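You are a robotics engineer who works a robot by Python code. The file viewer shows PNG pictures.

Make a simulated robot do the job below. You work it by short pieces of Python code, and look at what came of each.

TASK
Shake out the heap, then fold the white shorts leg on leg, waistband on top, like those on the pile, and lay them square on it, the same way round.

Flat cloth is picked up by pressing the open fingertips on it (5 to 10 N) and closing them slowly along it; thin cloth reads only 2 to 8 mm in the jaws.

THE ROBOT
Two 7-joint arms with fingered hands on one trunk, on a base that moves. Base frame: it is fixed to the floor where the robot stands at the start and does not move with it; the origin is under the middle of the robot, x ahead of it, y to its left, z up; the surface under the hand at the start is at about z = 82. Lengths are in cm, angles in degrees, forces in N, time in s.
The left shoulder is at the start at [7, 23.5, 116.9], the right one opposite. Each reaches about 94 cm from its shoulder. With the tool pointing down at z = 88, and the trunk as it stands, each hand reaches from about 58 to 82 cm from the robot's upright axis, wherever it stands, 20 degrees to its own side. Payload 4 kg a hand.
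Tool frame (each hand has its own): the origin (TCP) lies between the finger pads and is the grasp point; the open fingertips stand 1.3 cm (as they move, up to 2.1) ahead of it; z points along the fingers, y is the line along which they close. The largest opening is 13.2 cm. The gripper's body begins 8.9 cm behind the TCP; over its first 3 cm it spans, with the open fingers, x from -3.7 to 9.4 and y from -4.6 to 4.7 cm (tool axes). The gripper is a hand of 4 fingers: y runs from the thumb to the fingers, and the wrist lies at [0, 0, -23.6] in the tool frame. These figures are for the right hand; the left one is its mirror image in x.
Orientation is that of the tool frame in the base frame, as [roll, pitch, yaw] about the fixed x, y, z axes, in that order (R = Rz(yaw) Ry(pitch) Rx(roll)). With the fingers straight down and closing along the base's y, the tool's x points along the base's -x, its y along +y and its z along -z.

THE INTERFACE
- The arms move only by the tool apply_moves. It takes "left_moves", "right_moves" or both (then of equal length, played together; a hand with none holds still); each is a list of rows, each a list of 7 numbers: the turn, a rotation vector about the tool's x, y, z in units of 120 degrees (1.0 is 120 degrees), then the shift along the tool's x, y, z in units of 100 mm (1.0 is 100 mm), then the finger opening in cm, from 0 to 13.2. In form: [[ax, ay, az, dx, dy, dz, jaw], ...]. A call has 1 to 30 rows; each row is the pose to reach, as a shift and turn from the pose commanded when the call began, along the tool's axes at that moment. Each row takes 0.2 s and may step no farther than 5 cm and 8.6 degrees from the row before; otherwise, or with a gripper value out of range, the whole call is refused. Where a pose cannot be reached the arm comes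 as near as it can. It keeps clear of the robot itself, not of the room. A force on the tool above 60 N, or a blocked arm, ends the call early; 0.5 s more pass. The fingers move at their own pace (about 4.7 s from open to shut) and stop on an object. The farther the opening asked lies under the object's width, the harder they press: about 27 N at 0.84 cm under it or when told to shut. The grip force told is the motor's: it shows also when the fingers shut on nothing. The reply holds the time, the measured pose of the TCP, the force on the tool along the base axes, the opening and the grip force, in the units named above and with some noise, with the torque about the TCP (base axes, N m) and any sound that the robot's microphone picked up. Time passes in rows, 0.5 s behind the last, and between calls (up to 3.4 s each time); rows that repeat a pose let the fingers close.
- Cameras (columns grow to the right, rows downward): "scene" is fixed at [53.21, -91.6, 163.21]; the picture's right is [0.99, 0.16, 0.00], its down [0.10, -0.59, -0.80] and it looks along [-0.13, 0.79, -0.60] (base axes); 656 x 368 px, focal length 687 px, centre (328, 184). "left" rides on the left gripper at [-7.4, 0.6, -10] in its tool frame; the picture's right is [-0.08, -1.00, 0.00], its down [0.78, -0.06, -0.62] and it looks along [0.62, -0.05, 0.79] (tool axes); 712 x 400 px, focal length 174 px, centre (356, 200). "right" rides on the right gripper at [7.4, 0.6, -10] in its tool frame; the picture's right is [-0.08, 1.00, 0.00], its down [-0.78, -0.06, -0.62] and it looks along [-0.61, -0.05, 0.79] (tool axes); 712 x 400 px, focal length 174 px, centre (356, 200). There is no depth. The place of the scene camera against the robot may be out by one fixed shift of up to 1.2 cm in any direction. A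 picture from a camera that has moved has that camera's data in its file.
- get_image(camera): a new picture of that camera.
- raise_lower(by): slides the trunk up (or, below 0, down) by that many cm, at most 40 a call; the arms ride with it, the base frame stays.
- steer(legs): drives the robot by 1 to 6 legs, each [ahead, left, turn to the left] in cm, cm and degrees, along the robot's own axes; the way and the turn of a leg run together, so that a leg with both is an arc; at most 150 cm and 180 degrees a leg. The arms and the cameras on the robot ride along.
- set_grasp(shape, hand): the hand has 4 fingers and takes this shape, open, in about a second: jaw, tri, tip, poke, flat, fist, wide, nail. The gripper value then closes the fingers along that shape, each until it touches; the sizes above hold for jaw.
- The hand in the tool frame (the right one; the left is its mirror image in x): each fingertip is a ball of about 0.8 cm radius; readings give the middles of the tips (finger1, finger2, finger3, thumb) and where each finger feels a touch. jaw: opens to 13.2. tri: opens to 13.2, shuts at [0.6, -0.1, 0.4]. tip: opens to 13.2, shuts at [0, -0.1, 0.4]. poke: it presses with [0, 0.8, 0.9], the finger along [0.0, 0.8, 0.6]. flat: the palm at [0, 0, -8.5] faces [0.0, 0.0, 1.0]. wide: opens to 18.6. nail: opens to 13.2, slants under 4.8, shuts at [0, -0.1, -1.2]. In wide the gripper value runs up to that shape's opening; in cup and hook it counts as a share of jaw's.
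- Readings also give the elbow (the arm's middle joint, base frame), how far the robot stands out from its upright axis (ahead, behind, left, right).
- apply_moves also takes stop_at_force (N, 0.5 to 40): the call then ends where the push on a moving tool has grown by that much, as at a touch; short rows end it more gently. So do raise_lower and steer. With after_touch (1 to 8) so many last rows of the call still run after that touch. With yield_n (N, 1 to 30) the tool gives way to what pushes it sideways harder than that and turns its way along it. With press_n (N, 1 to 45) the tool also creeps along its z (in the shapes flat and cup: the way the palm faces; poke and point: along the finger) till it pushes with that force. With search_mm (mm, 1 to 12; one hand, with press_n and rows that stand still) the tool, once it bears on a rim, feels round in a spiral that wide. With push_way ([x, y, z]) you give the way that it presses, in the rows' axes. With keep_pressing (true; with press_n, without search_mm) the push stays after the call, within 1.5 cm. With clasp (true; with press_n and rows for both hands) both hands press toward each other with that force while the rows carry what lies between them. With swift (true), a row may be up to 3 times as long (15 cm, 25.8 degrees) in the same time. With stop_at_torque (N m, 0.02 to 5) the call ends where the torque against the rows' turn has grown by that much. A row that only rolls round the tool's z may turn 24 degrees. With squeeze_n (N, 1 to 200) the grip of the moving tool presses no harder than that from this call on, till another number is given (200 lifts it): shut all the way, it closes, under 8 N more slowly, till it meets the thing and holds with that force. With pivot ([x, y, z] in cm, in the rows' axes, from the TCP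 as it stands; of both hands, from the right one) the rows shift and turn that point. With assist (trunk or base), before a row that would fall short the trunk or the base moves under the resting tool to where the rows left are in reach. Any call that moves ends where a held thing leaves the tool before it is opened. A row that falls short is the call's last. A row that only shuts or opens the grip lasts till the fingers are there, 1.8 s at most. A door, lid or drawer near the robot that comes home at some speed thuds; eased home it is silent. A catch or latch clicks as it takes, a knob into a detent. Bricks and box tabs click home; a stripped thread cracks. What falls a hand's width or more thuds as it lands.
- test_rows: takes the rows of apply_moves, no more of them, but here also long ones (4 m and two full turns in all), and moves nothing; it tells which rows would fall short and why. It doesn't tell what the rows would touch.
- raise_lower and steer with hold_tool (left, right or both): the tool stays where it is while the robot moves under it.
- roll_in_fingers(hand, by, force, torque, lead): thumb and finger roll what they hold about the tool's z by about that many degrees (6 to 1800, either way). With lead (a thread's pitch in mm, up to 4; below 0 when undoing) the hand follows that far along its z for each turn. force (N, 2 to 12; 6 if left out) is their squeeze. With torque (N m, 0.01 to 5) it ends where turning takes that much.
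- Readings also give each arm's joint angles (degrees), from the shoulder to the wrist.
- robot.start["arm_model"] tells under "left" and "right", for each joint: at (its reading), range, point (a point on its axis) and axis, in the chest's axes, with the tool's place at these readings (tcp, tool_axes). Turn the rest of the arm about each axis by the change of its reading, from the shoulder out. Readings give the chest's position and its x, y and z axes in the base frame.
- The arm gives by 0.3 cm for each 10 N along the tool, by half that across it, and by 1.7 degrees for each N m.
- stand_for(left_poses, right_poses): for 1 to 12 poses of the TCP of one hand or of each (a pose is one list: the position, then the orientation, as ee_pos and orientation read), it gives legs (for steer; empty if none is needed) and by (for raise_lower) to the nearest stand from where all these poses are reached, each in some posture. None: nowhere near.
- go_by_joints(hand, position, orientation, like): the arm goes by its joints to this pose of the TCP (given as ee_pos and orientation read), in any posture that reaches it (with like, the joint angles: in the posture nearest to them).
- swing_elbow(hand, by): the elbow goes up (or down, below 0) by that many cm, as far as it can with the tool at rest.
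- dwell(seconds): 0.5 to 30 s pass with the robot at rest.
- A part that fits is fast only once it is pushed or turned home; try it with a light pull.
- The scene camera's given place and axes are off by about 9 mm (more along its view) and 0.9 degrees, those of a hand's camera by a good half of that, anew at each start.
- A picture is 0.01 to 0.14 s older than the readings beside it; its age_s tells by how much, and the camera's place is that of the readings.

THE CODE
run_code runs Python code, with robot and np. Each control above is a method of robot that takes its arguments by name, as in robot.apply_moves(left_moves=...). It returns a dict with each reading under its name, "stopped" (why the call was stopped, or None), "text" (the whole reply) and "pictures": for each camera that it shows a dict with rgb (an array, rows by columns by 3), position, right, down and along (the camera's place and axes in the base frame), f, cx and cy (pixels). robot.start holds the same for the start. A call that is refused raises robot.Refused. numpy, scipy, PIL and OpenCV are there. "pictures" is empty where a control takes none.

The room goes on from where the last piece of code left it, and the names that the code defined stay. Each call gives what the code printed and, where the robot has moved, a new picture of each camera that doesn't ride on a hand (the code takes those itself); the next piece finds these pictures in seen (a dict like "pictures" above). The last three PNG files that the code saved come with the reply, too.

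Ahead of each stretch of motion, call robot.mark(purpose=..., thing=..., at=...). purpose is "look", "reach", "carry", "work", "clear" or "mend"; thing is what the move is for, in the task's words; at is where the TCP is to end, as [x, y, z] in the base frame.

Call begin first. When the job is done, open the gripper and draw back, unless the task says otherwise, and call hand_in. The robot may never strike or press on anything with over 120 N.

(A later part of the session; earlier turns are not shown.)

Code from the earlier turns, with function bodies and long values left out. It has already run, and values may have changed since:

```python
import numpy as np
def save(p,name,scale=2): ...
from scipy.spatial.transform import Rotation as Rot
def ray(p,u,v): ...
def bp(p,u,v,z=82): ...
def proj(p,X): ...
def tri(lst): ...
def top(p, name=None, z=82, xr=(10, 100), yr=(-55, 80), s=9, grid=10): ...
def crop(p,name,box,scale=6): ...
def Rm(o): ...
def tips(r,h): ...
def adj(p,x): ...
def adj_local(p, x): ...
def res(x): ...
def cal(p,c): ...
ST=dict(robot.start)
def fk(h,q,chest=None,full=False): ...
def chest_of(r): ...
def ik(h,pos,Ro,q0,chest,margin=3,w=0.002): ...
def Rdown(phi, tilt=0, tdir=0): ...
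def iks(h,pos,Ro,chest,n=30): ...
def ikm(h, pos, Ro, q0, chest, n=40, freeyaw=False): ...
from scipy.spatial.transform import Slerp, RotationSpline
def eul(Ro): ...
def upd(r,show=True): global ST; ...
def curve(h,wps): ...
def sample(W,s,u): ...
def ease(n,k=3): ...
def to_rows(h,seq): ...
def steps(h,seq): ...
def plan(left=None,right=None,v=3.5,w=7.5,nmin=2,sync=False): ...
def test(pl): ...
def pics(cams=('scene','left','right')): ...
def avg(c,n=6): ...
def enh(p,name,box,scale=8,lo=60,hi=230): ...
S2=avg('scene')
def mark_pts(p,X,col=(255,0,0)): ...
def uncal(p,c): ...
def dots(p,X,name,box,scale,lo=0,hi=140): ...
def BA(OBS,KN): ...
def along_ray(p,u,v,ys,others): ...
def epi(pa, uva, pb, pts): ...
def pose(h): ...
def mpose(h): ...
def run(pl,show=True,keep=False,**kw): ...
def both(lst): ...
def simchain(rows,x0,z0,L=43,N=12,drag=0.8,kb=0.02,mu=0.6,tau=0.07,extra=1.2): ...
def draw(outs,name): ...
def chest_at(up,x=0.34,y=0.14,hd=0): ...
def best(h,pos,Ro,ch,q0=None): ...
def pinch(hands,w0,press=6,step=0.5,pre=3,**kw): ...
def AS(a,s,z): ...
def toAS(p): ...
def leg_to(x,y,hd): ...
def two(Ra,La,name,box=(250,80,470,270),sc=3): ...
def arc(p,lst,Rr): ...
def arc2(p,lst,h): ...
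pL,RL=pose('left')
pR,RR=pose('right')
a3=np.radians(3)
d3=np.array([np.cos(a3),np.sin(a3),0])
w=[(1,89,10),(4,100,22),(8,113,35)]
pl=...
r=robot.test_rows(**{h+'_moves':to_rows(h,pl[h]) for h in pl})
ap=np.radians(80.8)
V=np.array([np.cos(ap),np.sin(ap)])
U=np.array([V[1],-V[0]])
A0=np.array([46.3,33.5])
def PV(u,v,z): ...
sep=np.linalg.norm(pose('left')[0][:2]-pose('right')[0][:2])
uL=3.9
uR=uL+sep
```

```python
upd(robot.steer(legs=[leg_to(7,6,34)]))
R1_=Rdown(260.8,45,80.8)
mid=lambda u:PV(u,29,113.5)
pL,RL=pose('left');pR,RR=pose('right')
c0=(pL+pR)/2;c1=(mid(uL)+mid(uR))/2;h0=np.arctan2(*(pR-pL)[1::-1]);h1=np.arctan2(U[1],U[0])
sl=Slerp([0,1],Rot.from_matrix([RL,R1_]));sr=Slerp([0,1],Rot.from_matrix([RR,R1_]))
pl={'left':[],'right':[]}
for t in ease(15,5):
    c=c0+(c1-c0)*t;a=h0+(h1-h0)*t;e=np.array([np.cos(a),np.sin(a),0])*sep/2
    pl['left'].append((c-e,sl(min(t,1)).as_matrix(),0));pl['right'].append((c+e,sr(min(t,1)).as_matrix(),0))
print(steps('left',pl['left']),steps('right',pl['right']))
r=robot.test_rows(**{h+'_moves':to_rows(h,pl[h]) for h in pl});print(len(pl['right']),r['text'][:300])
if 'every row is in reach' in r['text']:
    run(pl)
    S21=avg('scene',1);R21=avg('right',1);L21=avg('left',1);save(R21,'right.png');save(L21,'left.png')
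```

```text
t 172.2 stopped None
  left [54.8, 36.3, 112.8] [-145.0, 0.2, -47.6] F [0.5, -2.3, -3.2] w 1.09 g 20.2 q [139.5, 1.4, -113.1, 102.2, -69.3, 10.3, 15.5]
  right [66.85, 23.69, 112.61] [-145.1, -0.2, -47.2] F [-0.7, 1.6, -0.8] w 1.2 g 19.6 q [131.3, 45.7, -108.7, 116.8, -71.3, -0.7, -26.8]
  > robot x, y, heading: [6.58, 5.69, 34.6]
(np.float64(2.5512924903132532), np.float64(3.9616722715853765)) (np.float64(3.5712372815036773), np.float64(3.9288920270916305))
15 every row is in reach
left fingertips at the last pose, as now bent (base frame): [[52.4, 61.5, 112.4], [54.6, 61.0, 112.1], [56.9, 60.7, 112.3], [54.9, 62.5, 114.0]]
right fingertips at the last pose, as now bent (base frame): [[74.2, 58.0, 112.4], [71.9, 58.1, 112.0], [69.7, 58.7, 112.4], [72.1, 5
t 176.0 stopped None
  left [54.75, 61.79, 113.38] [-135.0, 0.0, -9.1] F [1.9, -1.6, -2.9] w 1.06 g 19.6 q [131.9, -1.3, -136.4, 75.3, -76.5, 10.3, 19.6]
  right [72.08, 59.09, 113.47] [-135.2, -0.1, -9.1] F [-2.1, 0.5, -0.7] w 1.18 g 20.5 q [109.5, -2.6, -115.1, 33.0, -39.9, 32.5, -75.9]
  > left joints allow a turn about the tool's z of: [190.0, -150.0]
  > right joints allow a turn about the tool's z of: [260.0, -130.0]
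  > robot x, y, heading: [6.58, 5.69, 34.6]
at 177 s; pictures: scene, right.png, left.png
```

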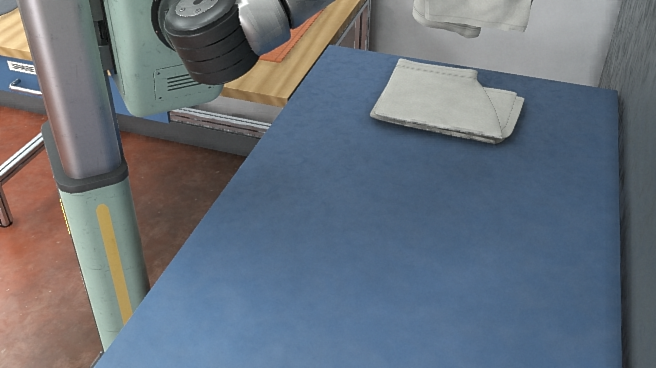

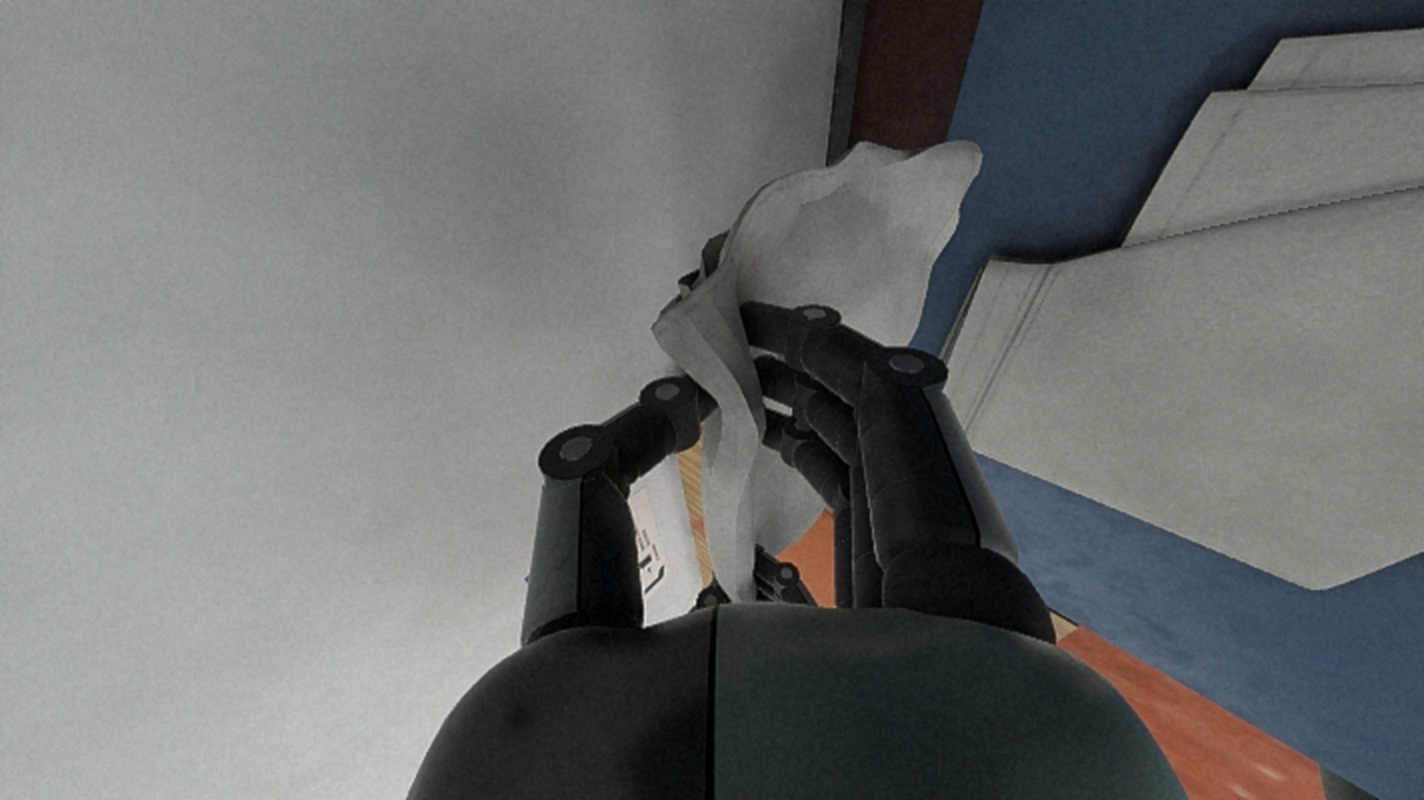

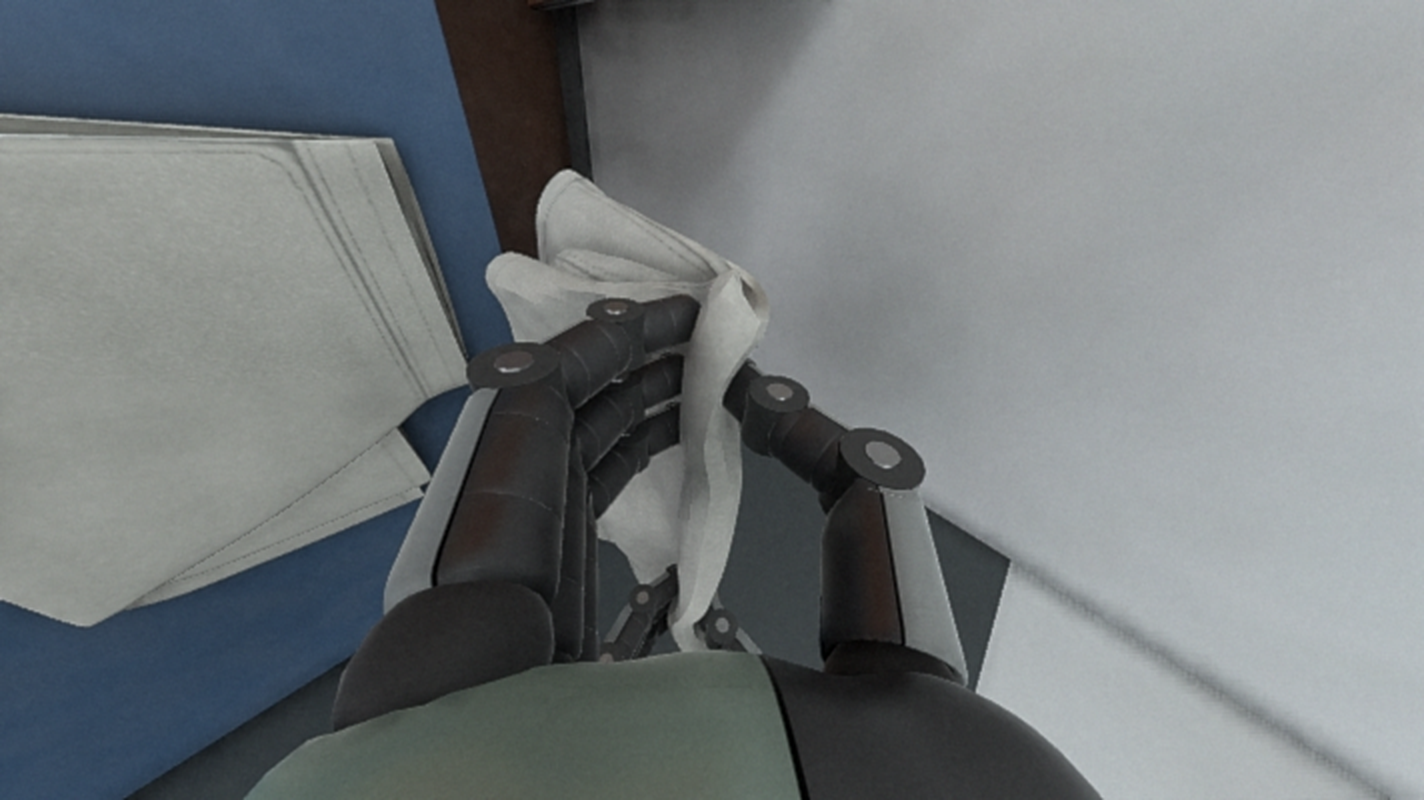

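```python
S=avg('scene',4); La=avg('left',4); Ra=avg('right',4)
enh(S,'s.png',(150,0,560,260),3,0,255) if False else None
save(S,'s.png')
two(Ra,La,'hands.png')
print(mpose('left'),mpose('right'))
```

```text
(array([ 54.8,  61.8, 113.4]), array([[ 1. , -0.1,  0.1],
       [-0.2, -0.7,  0.7],
       [-0. , -0.7, -0.7]])) (array([ 72.1,  59.1, 113.5]), array([[ 1. , -0.1,  0.1],
       [-0.2, -0.7,  0.7],
       [ 0. , -0.7, -0.7]]))
at 178 s; pictures: s.png, hands.png
```

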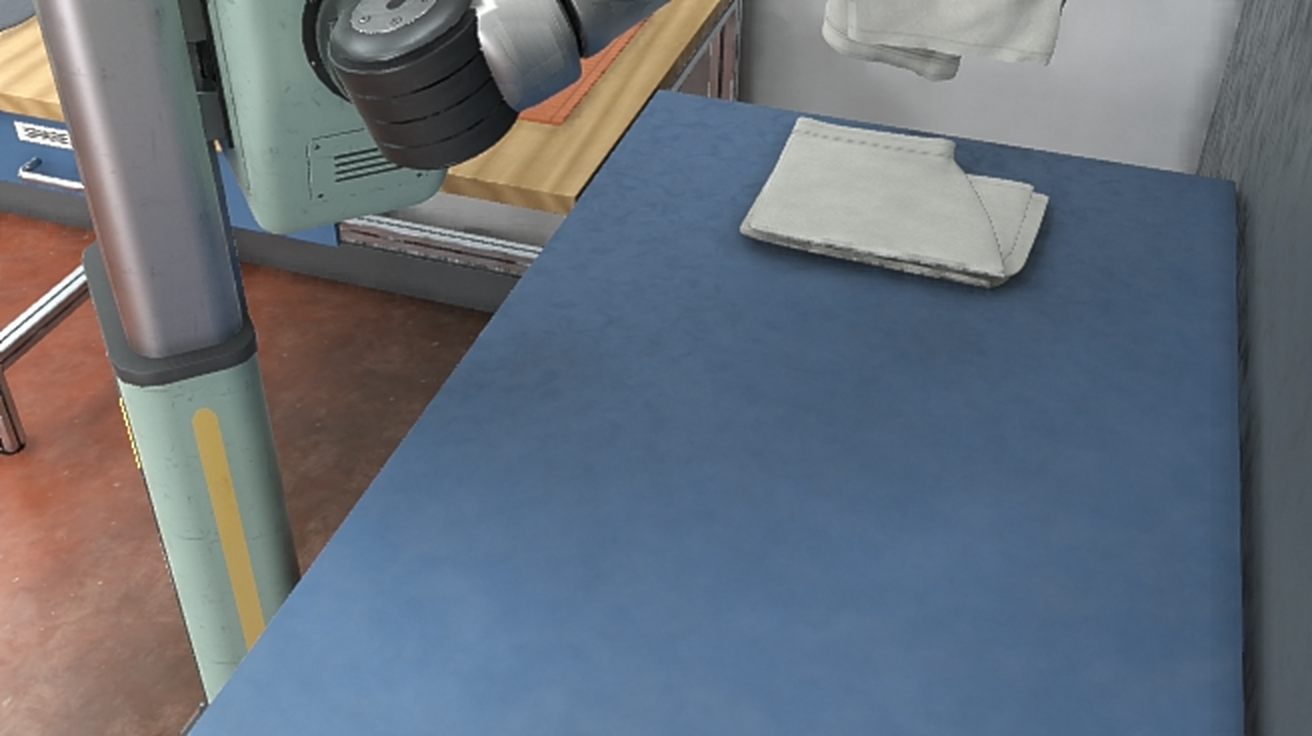

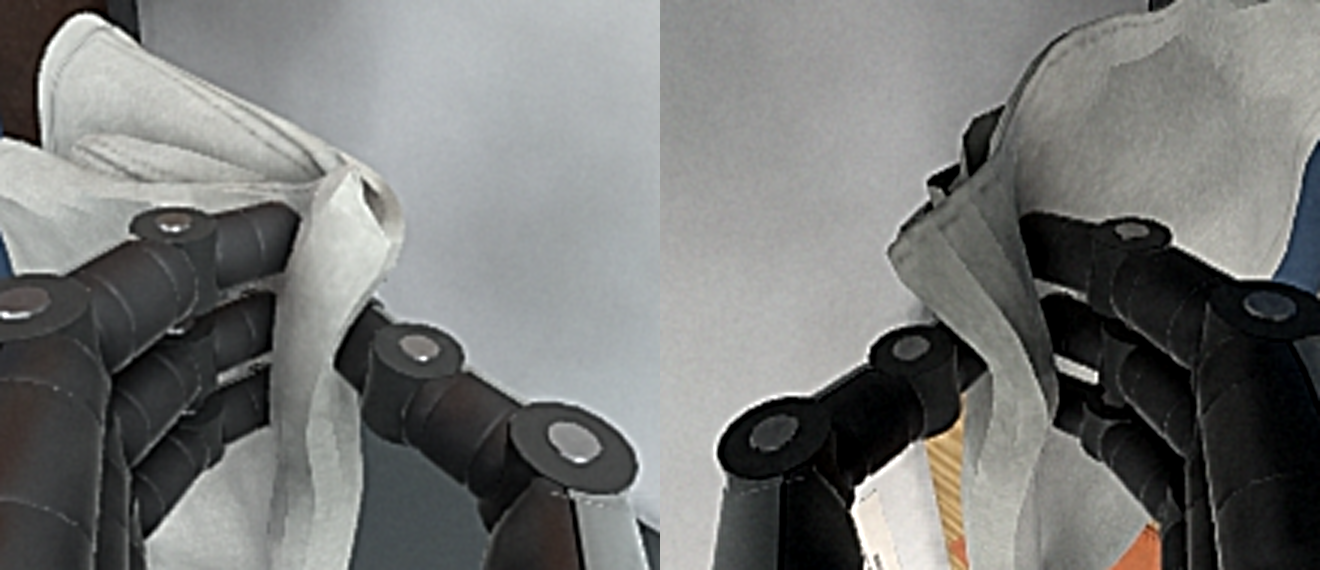

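```python
save(La,'l.png'); save(Ra,'r.png')
enh(S,'s2.png',(350,0,560,160),6,40,240)
print(ST.keys())
print({k:ST[k] for k in ST if k not in('pictures','text')})
```

```text
dict_keys(['stopped', 'text', 'time_s', 'left_ee_pos', 'left_orientation', 'left_force', 'left_wrist_torque', 'left_gripper_width', 'left_finger_force', 'left_shape', 'left_fingertips', 'left_joint angles', 'left_elbow', 'right_ee_pos', 'right_orientation', 'right_force', 'right_wrist_torque', 'right_gripper_width', 'right_finger_force', 'right_shape', 'right_fingertips', 'right_joint angles', 'right_elbow', 'trunk travel left (down, up)', 'robot x, y, heading', 'stands out', 'chest position', 'chest axes', 'pictures', 'arm_model', "left joints allow a turn about the tool's z of", "right joints allow a turn about the tool's z of", 'stopped in row 8 (right hand)', 'left_mean force', 'right_mean force', 'right_touch', 'left_touch'])
{'stopped': None, 'time_s': 176.0, 'left_ee_pos': [54.75, 61.79, 113.38], 'left_orientation': [-135.0, 0.0, -9.1], 'left_force': [1.9, -1.6, -2.9], 'left_wrist_torque': [0.3, -0.04, 0.0], 'left_gripper_width': 1.06, 'left_finger_force': 19.6, 'left_shape': 'jaw', 'left_fingertips': [[-2.27, 1.06, 0.37], [0.0, 1.32, 0.54], [2.28, 1.13, 0.41], [0.01, -1.0, 0.2]], 'left_joint angles': [131.9, -1.3, -136.4, 75.3, -76.5, 10.3, 19.6], 'left_elbow': [23.2, 42.41, 142.6], 'right_ee_pos': [72.08, 59.09, 113.47], 'right_orientation': [-135.2, -0.1, -9.1], 'right_force': [-2.1, 0.5, -0.7], 'right_wrist_torque': [-0.08, 0.04, -0.02], 'right_gripper_width': 1.18, 'right_finger_force': 20.5, 'right_shape': 'jaw', 'right_fingertips': [[2.29, 1.18, 0.31], [0.06, 1.53, 0.5], [-2.2, 1.09, 0.43], [-0.03, -0.82, 0.06]], 'right_joint angles': [109.5, -2.6, -115.1, 33.0, -39.9, 32.5, -75.9], 'right_elbow':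 [50.51, 13.01, 131.39], 'trunk travel left (down, up)': [-69.0, 25.0], 'robot x, y, heading': [6.58, 5.69, 34.6], 'stands out': [86.0, 29.0, 30.0, 30.0], 'chest position': [7.19, 6.29, 121.07], 'chest axes': [[0.8224, 0.5689, -0.0051], [-0.5689, 0.8224, -0.0003], [0.004, 0.0031, 1.0]], 'arm_model': {'left': {'at': [147.32, 21.02, -109.38, 113.68, -70.76, 49.71, -88.24], 'range': [[-66.0, 170.0], [-23.0, 147.0], [-147.0, 147.0], [2.0, 144.0], [-84.0, 84.0], [-115.0, 115.0], [-172.0, 172.0]], 'point': [[6.67, 16.31, 0.04], [6.67, 23.63, 0.03], [11.9, 27.38, 8.23], [25.55, 33.35, 27.7], [33.77, 6.64, 24.01], [39.76, 6.47, 18.94], [39.78, 6.5, 13.44]], 'axis': [[0.0, -1.0, 0.0007], [-0.8432, 0.0004, 0.5376], [-0.5018, -0.3593, -0.7868], [0.7315, 0.3093, -0.6077], [-0.645, 0.0245, -0.7638], [0.032, 0.9995, 0.0051], [-0.0019, -0.005, 1.0]], 'slides': [False, False, False, False, False, False, False], 'tcp': [39.81, 6.59, -4.69], 'tool_axes': [[-1.0, 0.0013, -0.0019], [0.0013, 1.0, 0.005], [0.0019, 0.005, -1.0]]}, 'right': {'at': [-20.75, 143.26, 39.0, 104.3, -80.37, 47.86, 46.85], 'range': [[-66.0, 170.0], [-23.0, 147.0], [-147.0, 147.0], [2.0, 144.0], [-84.0, 84.0], [-115.0, 115.0], [-172.0, 172.0]], 'point': [[6.67, -16.14, 0.06], [6.67, -23.47, 0.06], [9.6, -29.7, 7.89], [19.15, -42.64, 26.38], [42.07, -26.24, 25.68], [46.37, -30.23, 20.46], [46.41, -30.25, 14.96]], 'axis': [[0.0, -1.0, 0.0007], [-0.9362, 0.0003, 0.3516], [0.2817, -0.5977, 0.7506], [-0.4257, 0.6232, 0.656], [0.4854, -0.4546, 0.7468], [0.6817, 0.7316, 0.0023], [0.0074, -0.0038, -1.0]], 'slides': [False, False, False, False, False, False, False], 'tcp': [46.54, -30.32, -3.18], 'tool_axes': [[-1.0, -0.003, -0.0074], [-0.003, 1.0, -0.0038], [0.0074, -0.0038, -1.0]]}}, "left joints allow a turn about the tool's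 z of": [190.0, -150.0], "right joints allow a turn about the tool's z of": [260.0, -130.0], 'stopped in row 8 (right hand)': "the force on the tool changed by as much as was asked; the commanded pose now lies on the row's line, as far along as the tool got", 'left_mean force': [-0.1, -0.79, 6.36], 'right_mean force': [-0.61, 0.42, 5.58], 'right_touch': [None, [0.03, 1.1, 1.4], None, None], 'left_touch': [None, [0.25, 1.0, 1.34], None, None]}
at 178 s; pictures: l.png, r.png, s2.png
```

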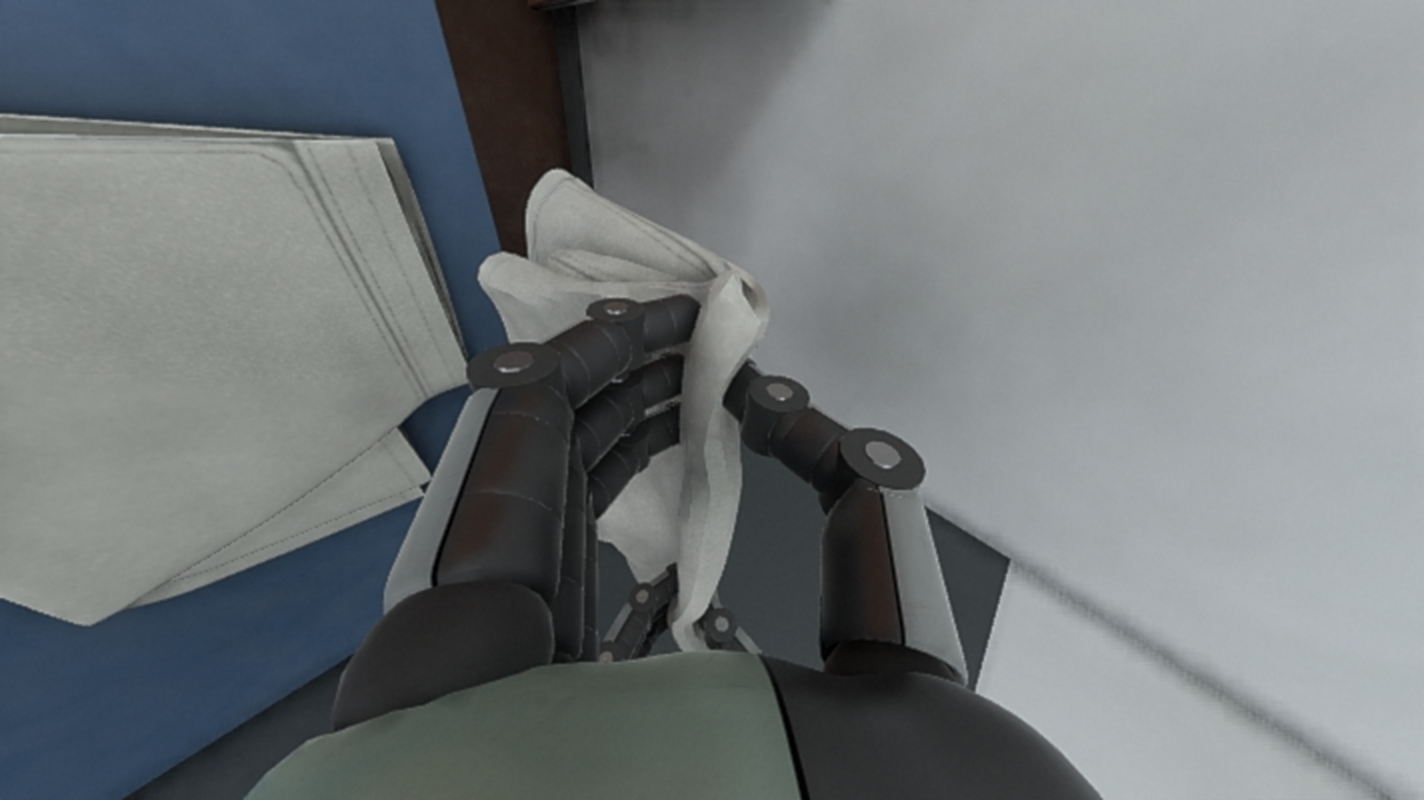

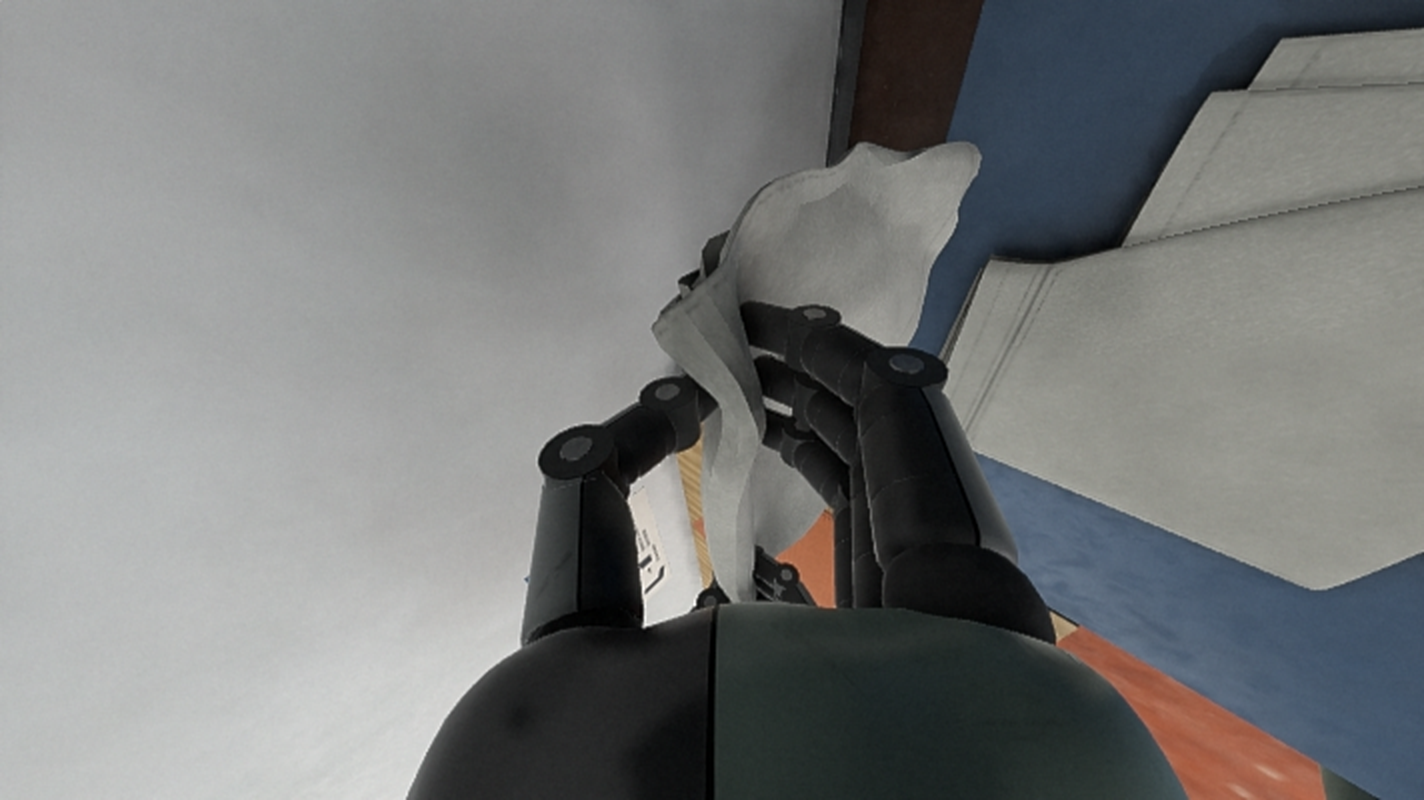

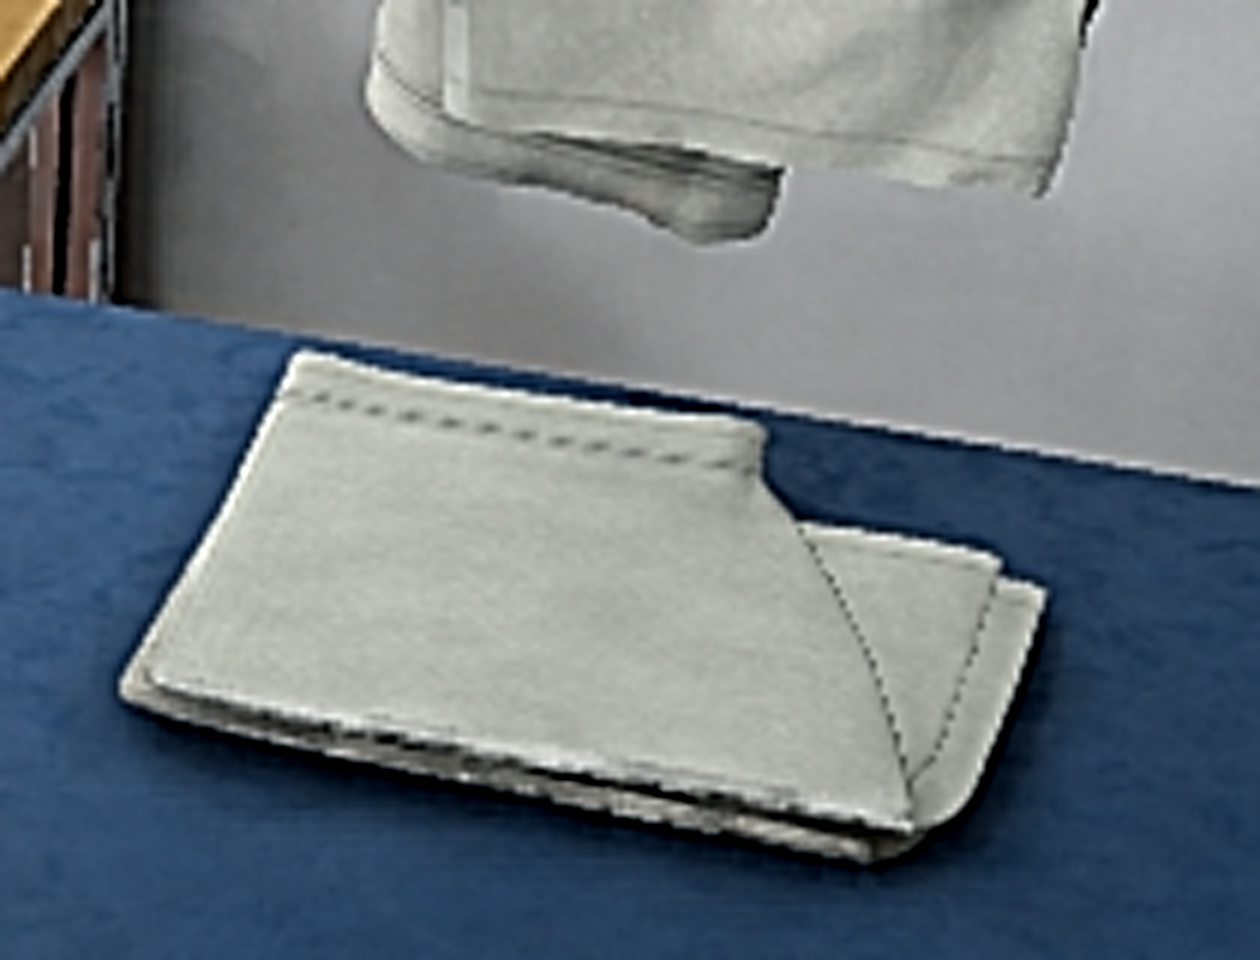

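```python
def WP(ws,du=0,jaw=0):
    return dict(left=[(PV(uL+du,v,z),Rdown(260.8,t,80.8),jaw) for v,z,t in ws],right=[(PV(uR+du,v,z),Rdown(260.8,t,80.8),jaw) for v,z,t in ws])
for ws in ([(31.5,108.5,45),(30.5,104.5,45),(24,102.5,45),(17.5,100.5,42),(12.5,97.5,38),(8.5,94,33),(4.5,88.5,25)],
           [(31.5,108.5,48),(30.5,104.5,48),(24,102.5,48),(17.5,100.5,45),(12.5,97.5,42),(8.5,94,40),(4.5,88.5,35)]):
    pl=plan(**WP(ws),sync=True)
    print(len(pl['left']))
    r=robot.test_rows(**{h+'_moves':to_rows(h,pl[h]) for h in pl})
    print(r['text'][:900])
# hang geometry from the hand cameras
Uv=np.array([np.cos(np.radians(-9.2)),np.sin(np.radians(-9.2)),0]);Vv=np.array([np.cos(np.radians(80.8)),np.sin(np.radians(80.8)),0]);A0v=PV(0,0,0)
def UV(p): p=np.array(p,float); return np.round([(p-A0v)@Uv,(p-A0v)@Vv,p[2]],1)
```

```text
16
every row is in reach
left fingertips at the last pose, as now bent (base frame): [[48.5, 36.7, 87.8], [50.7, 36.2, 87.6], [53.0, 36.0, 87.8], [51.0, 38.1, 88.8]]
right fingertips at the last pose, as now bent (base frame): [[70.1, 33.1, 87.6], [67.8, 33.2, 87.3], [65.6, 33.9, 87.6], [68.1, 35.1, 88.7]]
16
every row is in reach
left fingertips at the last pose, as now bent (base frame): [[48.5, 36.8, 87.6], [50.8, 36.4, 87.4], [53.0, 36.1, 87.6], [51.0, 38.1, 89.0]]
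right fingertips at the last pose, as now bent (base frame): [[70.1, 33.3, 87.5], [67.8, 33.4, 87.1], [65.6, 34.0, 87.5], [68.1, 35.0, 88.8]]
at 178 s; pictures: scene
```

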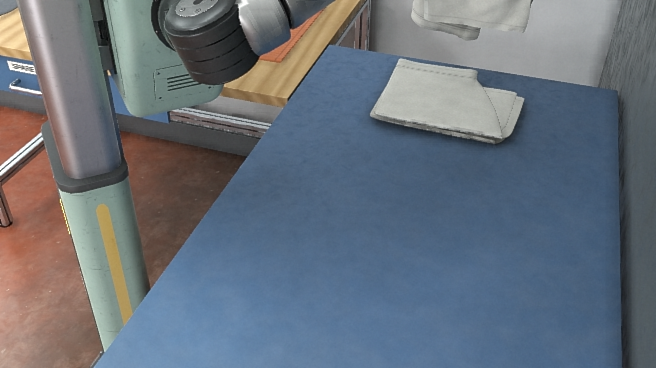

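```python
for nm,l in [('hem outer',[(S,524.2,32.8),(Ra,489,75)]),('hem inner',[(S,425,19.7),(La,241,134)]),('wb near',[(S,411.7,16.7),(La,275,86)]),('wb near2',[(S,419,26),(La,264,112)]),('hem inner2',[(S,411.7,16.7),(La,272,128)])]:
    X,res=tri(l);print(nm,UV(X),res)
for nm,l in [('pile wb near',[(S,350+300/6,352/6),(La,378/2,139/2)]),('pile wb far',[(S,350+765/6,425/6),(Ra,990/2,258/2)]),('pile wb far',[(S,350+765/6,425/6),(La,468/2,372/2)]),('pile hem',[(S,350+1000/6,555/6),(Ra,1212/2,93/2)]),('pile fold far',[(S,350+912/6,825/6),(La,90/2,624/2)]),('pile fold near',[(S,350+150/6,678/6),(Ra,1320/2,588/2)])]:
    X,res=tri(l);print(nm,UV(X),res)
for v in (26,29,32):
    o,d=ray(S,468,40.5); t=(v-(o-A0v)@Vv)/(d@Vv); print('wb far low',UV(o+t*d))
```

```text
hem outer [27.4 27.6 95.3] [0.2 0.2]
hem inner [ 4.6 27.5 95.2] [0.2 0.2]
wb near [ 0.  34.2 92.5] [0.1 0.1]
wb near2 [ 2.9 32.1 91.5] [0.6 0.6]
hem inner2 [ 2.5 30.4 95.3] [2.1 2.1]
pile wb near [-0.7 26.6 84.6] [0.1 0.1]
pile wb far [18.9 26.8 84.3] [0.6 0.6]
pile wb far [18.  26.4 84.4] [0.4 0.4]
pile hem [28.7 19.8 84.2] [0.5 0.5]
pile fold far [27.2 -0.4 84.5] [0. 0.]
pile fold near [ 0.3  0.2 84.4] [0.3 0.3]
wb far low [15.1 26.  92.2]
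wb far low [14.8 29.  90.8]
wb far low [14.6 32.  89.4]
at 178 s; pictures: none, as the robot has not moved
```

```python
robot.mark(purpose='carry',thing='folded white shorts, onto the pile',at=[float(a) for a in PV(uL,4,88)])
ws=[(29.6,108,45),(29,104.6,45),(26.5,103,45),(19,101,43),(13,98,39)]
pl=plan(**WP(ws),sync=True,v=3.0)
r=robot.test_rows(**{h+'_moves':to_rows(h,pl[h]) for h in pl});print(r['text'][:100])
print([UV(p[0]).tolist() for p in pl['left']])
if r['text'].startswith('every'):
    run(pl,keep=True)
    S=avg('scene',4); La=avg('left',4); Ra=avg('right',4)
    save(La,'l.png'); save(Ra,'r.png'); enh(S,'s2.png',(350,0,560,160),6,40,240)
```

```text
every row is in reach
left fingertips at the last pose, as now bent (base frame): [[49.9, 45.3, 97.1
[[3.8, 29.4, 112.7], [3.9, 29.5, 111.4], [3.9, 29.6, 109.5], [3.9, 29.5, 106.8], [3.9, 28.9, 104.4], [3.9, 26.5, 103.0], [3.9, 24.0, 102.2], [3.9, 21.4, 101.7], [3.9, 18.9, 101.0], [3.9, 16.5, 99.9], [3.9, 14.7, 99.0], [3.9, 13.6, 98.3], [3.9, 13.0, 98.0]]
t 180.7 stopped None
  left [52.25, 45.52, 98.04] [-141.0, -0.1, -9.2] F [0.8, -1.0, -2.3] w 0.86 g 20.1 q [124.3, -11.7, -130.5, 91.2, -75.0, 9.1, 48.6]
  right [69.35, 42.72, 97.9] [-140.7, 0.0, -9.5] F [-0.4, 0.9, -0.2] w 1.18 g 19.9 q [106.1, 29.8, -114.3, 85.4, -35.9, 6.1, -73.8]
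  > left joints allow a turn about the tool's z of: [70.0, -120.0]
  > right joints allow a turn about the tool's z of: [280.0, -110.0]
  > robot x, y, heading: [6.58, 5.7, 34.6]
at 181 s; pictures: scene, l.png, r.png, s2.png
```

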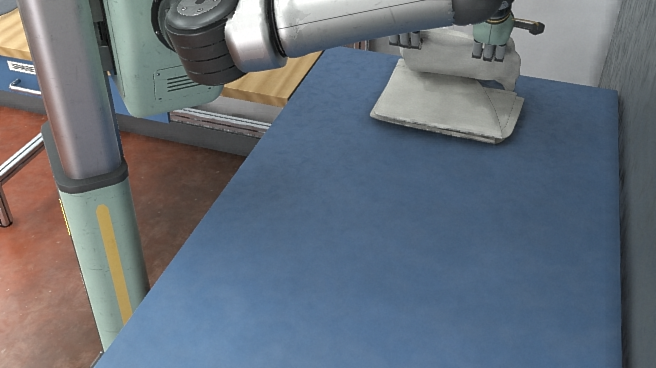

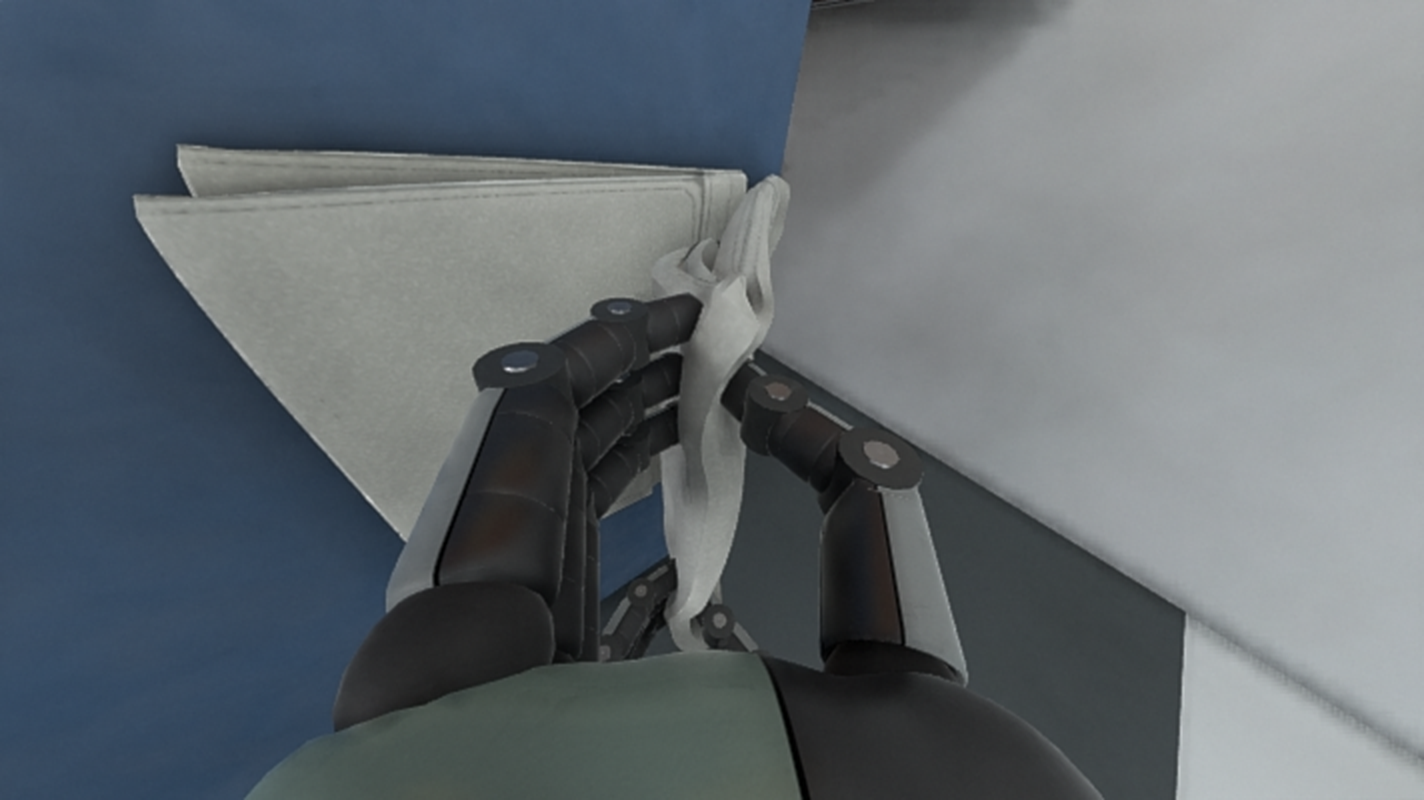

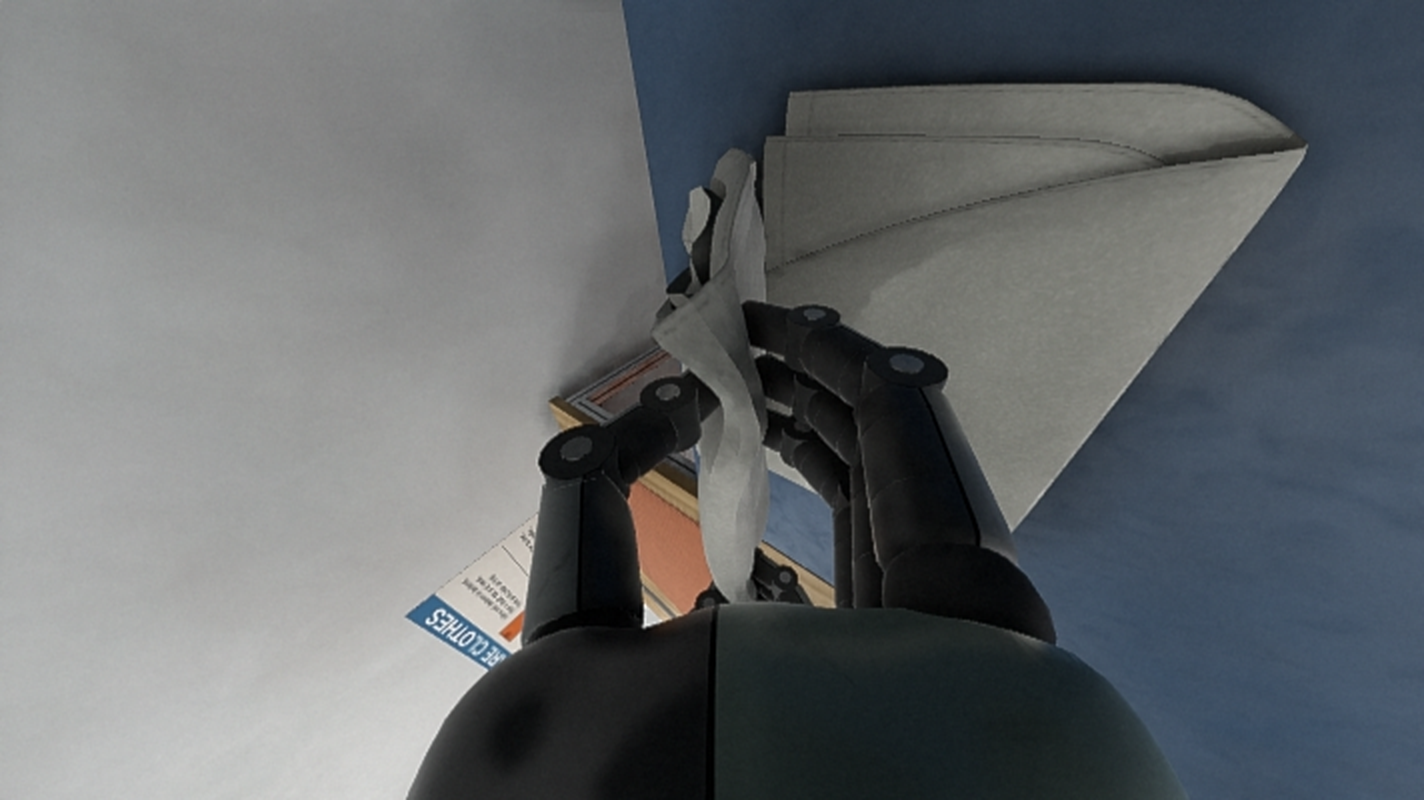

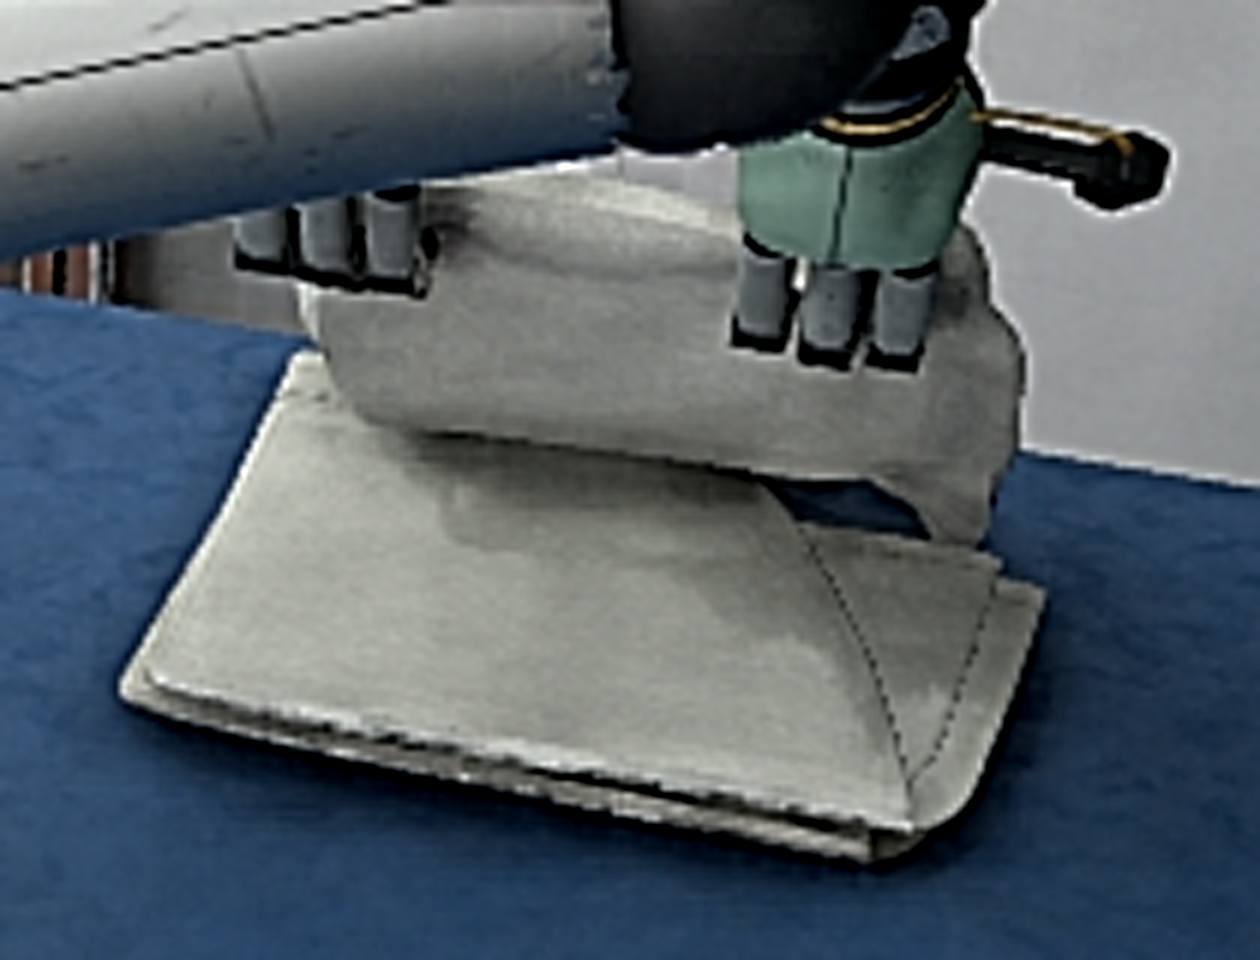

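```python
enh(La,'l.png',(300,70,420,200),8,30,220); enh(Ra,'r.png',(300,55,420,200),7,10,180)
print(UV(bp(S,350+420/6,432/6,84.5)),UV(bp(S,350+740/6,470/6,84.5)),UV(bp(S,350+950/6,542/6,84.5)))
X,res=tri([(S,350+960/6,542/6),(Ra,368,75)]);print(UV(X),res)
print(UV(bp(La,388,88,84.5)),UV(bp(La,327,133,84.5)),UV(bp(La,372,86,84.5)),UV(bp(La,67,98,84.5)))
```

```text
[ 5.4 21.7 84.5] [17.9 22.8 84.5] [26.3 19.7 84.5]
[27.5 23.3 82.6] [0.8 0.8]
[-0.5 29.9 84.5] [ 4.8 18.9 84.5] [-0.7 26.5 84.5] [ 0.  -0.  84.5]
at 181 s; pictures: l.png, r.png
```

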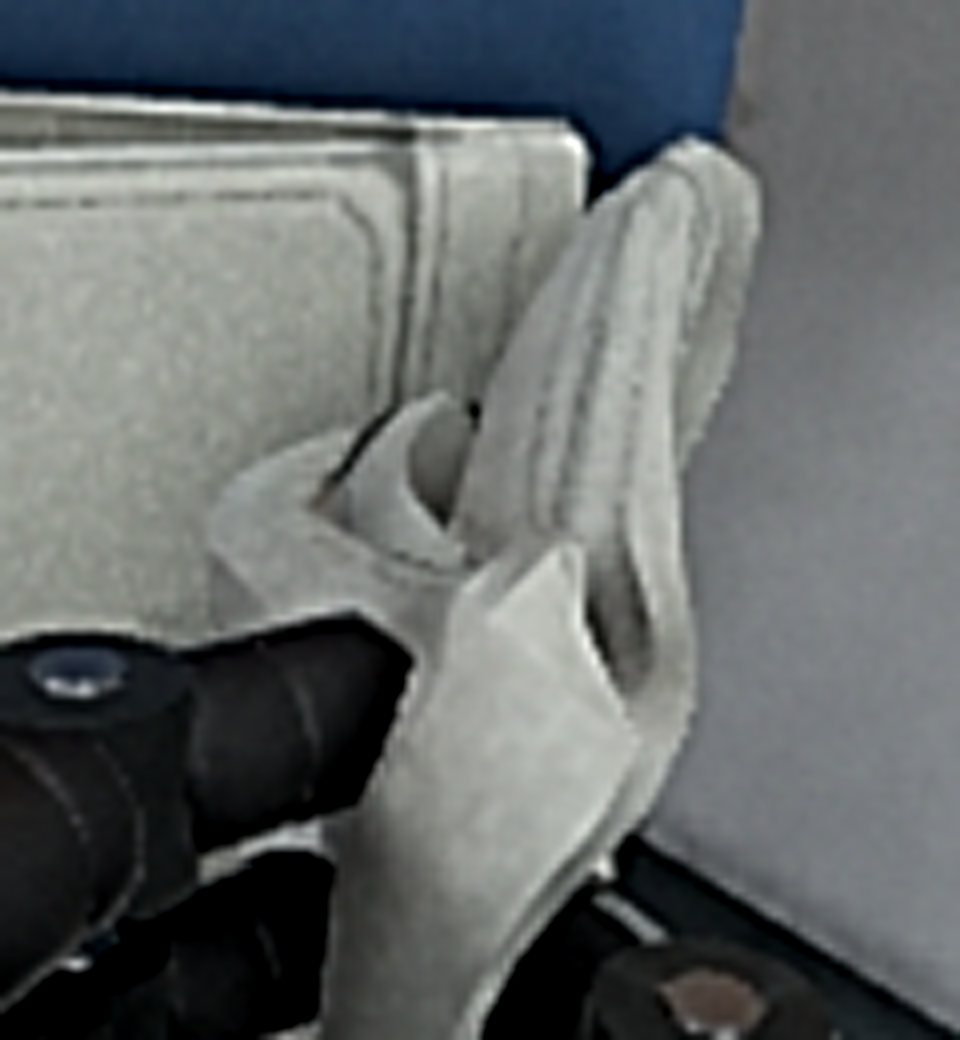

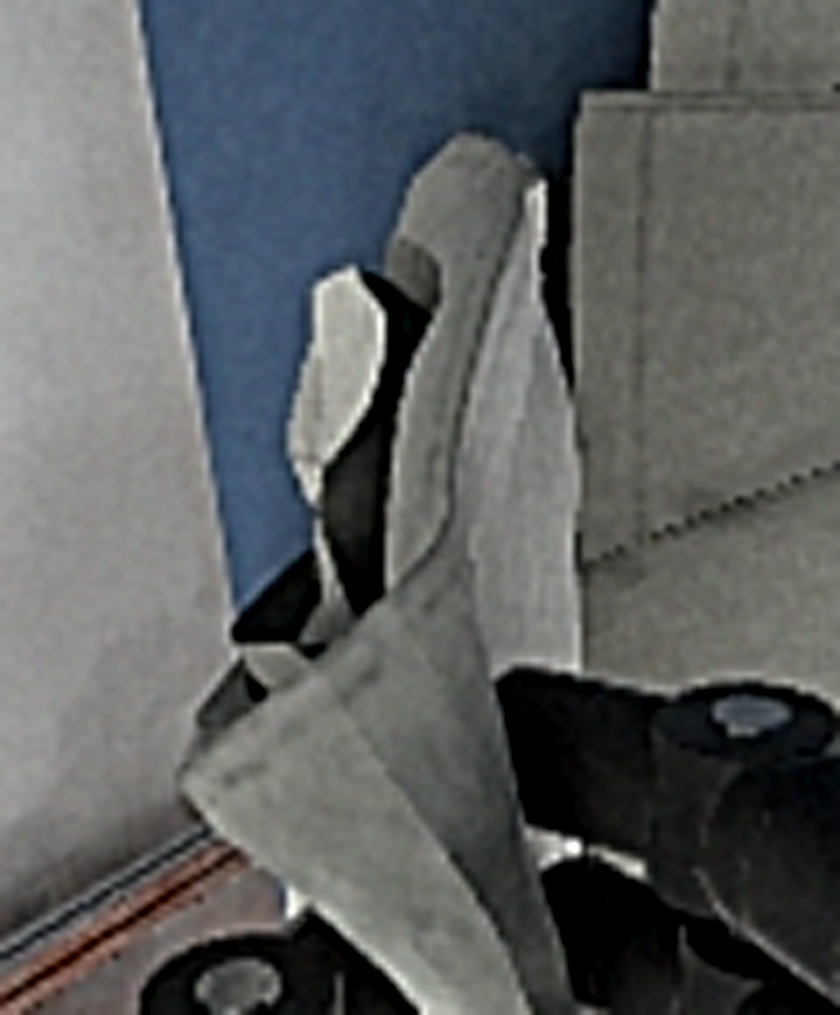

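```python
for t in (42,38,35):
    ws=[(8.8,93.8,39+(t-39)/2),(5.3,88.2,t)]
    pl=plan(**WP(ws),sync=True,v=3.0)
    ext={h:pl[h]+WP([(4,87.6,t),(1,89.5,t),(-2,92,t-3),(-4,96,t-6)])[h] for h in pl}
    r=robot.test_rows(**{h+'_moves':to_rows(h,ext[h]) for h in ext});print(t,r['text'][:400])
    if r['text'].startswith('every'): break
TE=t
if r['text'].startswith('every'):
    run(pl,keep=True)
    S=avg('scene',4); La=avg('left',4); Ra=avg('right',4)
    save(La,'l.png'); save(Ra,'r.png'); enh(S,'s2.png',(350,0,560,160),6,40,240)
```

```text
42 left hand would fall short: row 9, 10, 11, 12 (row 9: the arm would meet the robot's body; short by 0.6 cm and 0.0 degrees; the last pose is in reach with the trunk moved by 20.0 cm; with assist the robot looks for a place from which the rows are in reach)
left fingertips at the last pose, as now bent (base frame): [[47.1, 28.6, 95.2], [49.4, 28.0, 94.9], [51.7, 27.7, 95.1], [49.6, 29.7, 96.5]]
ri
38 left hand would fall short: row 10, 11, 12 (row 10: the arm would meet the robot's body; short by 0.4 cm and 0.0 degrees; the last pose is in reach with the trunk moved by 20.0 cm; with assist the robot looks for a place from which the rows are in reach)
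left fingertips at the last pose, as now bent (base frame): [[47.1, 28.5, 95.2], [49.4, 27.9, 95.0], [51.6, 27.7, 95.2], [49.6, 29.7, 96.5]]
righ
35 every row is in reach
left fingertips at the last pose, as now bent (base frame): [[47.1, 28.5, 95.3], [49.4, 27.9, 95.0], [51.6, 27.6, 95.2], [49.6, 29.7, 96.4]]
right fingertips at the last pose, as now bent (base frame): [[68.8, 24.9, 95.1], [66.4, 24.9, 94.7], [64.2, 25.5, 95.0], [66.7, 26.6, 96.3]]
t 183.0 stopped None
  left [51.04, 37.99, 88.27] [-145.1, -0.1, -9.2] F [0.7, -0.4, -0.8] w 0.86 g 19.7 q [113.9, -19.2, -130.4, 89.5, -73.4, 6.0, 58.4]
  right [68.05, 35.14, 88.11] [-144.6, 0.0, -9.1] F [-0.1, 1.1, 0.5] w 1.14 g 20.8 q [99.8, 38.0, -118.4, 94.2, -32.3, -0.5, -79.0]
  > left joints allow a turn about the tool's z of: [20.0, -110.0]
  > right joints allow a turn about the tool's z of: [280.0, -100.0]
  > robot x, y, heading: [6.59, 5.7, 34.6]
at 183 s; pictures: scene, l.png, r.png, s2.png
```

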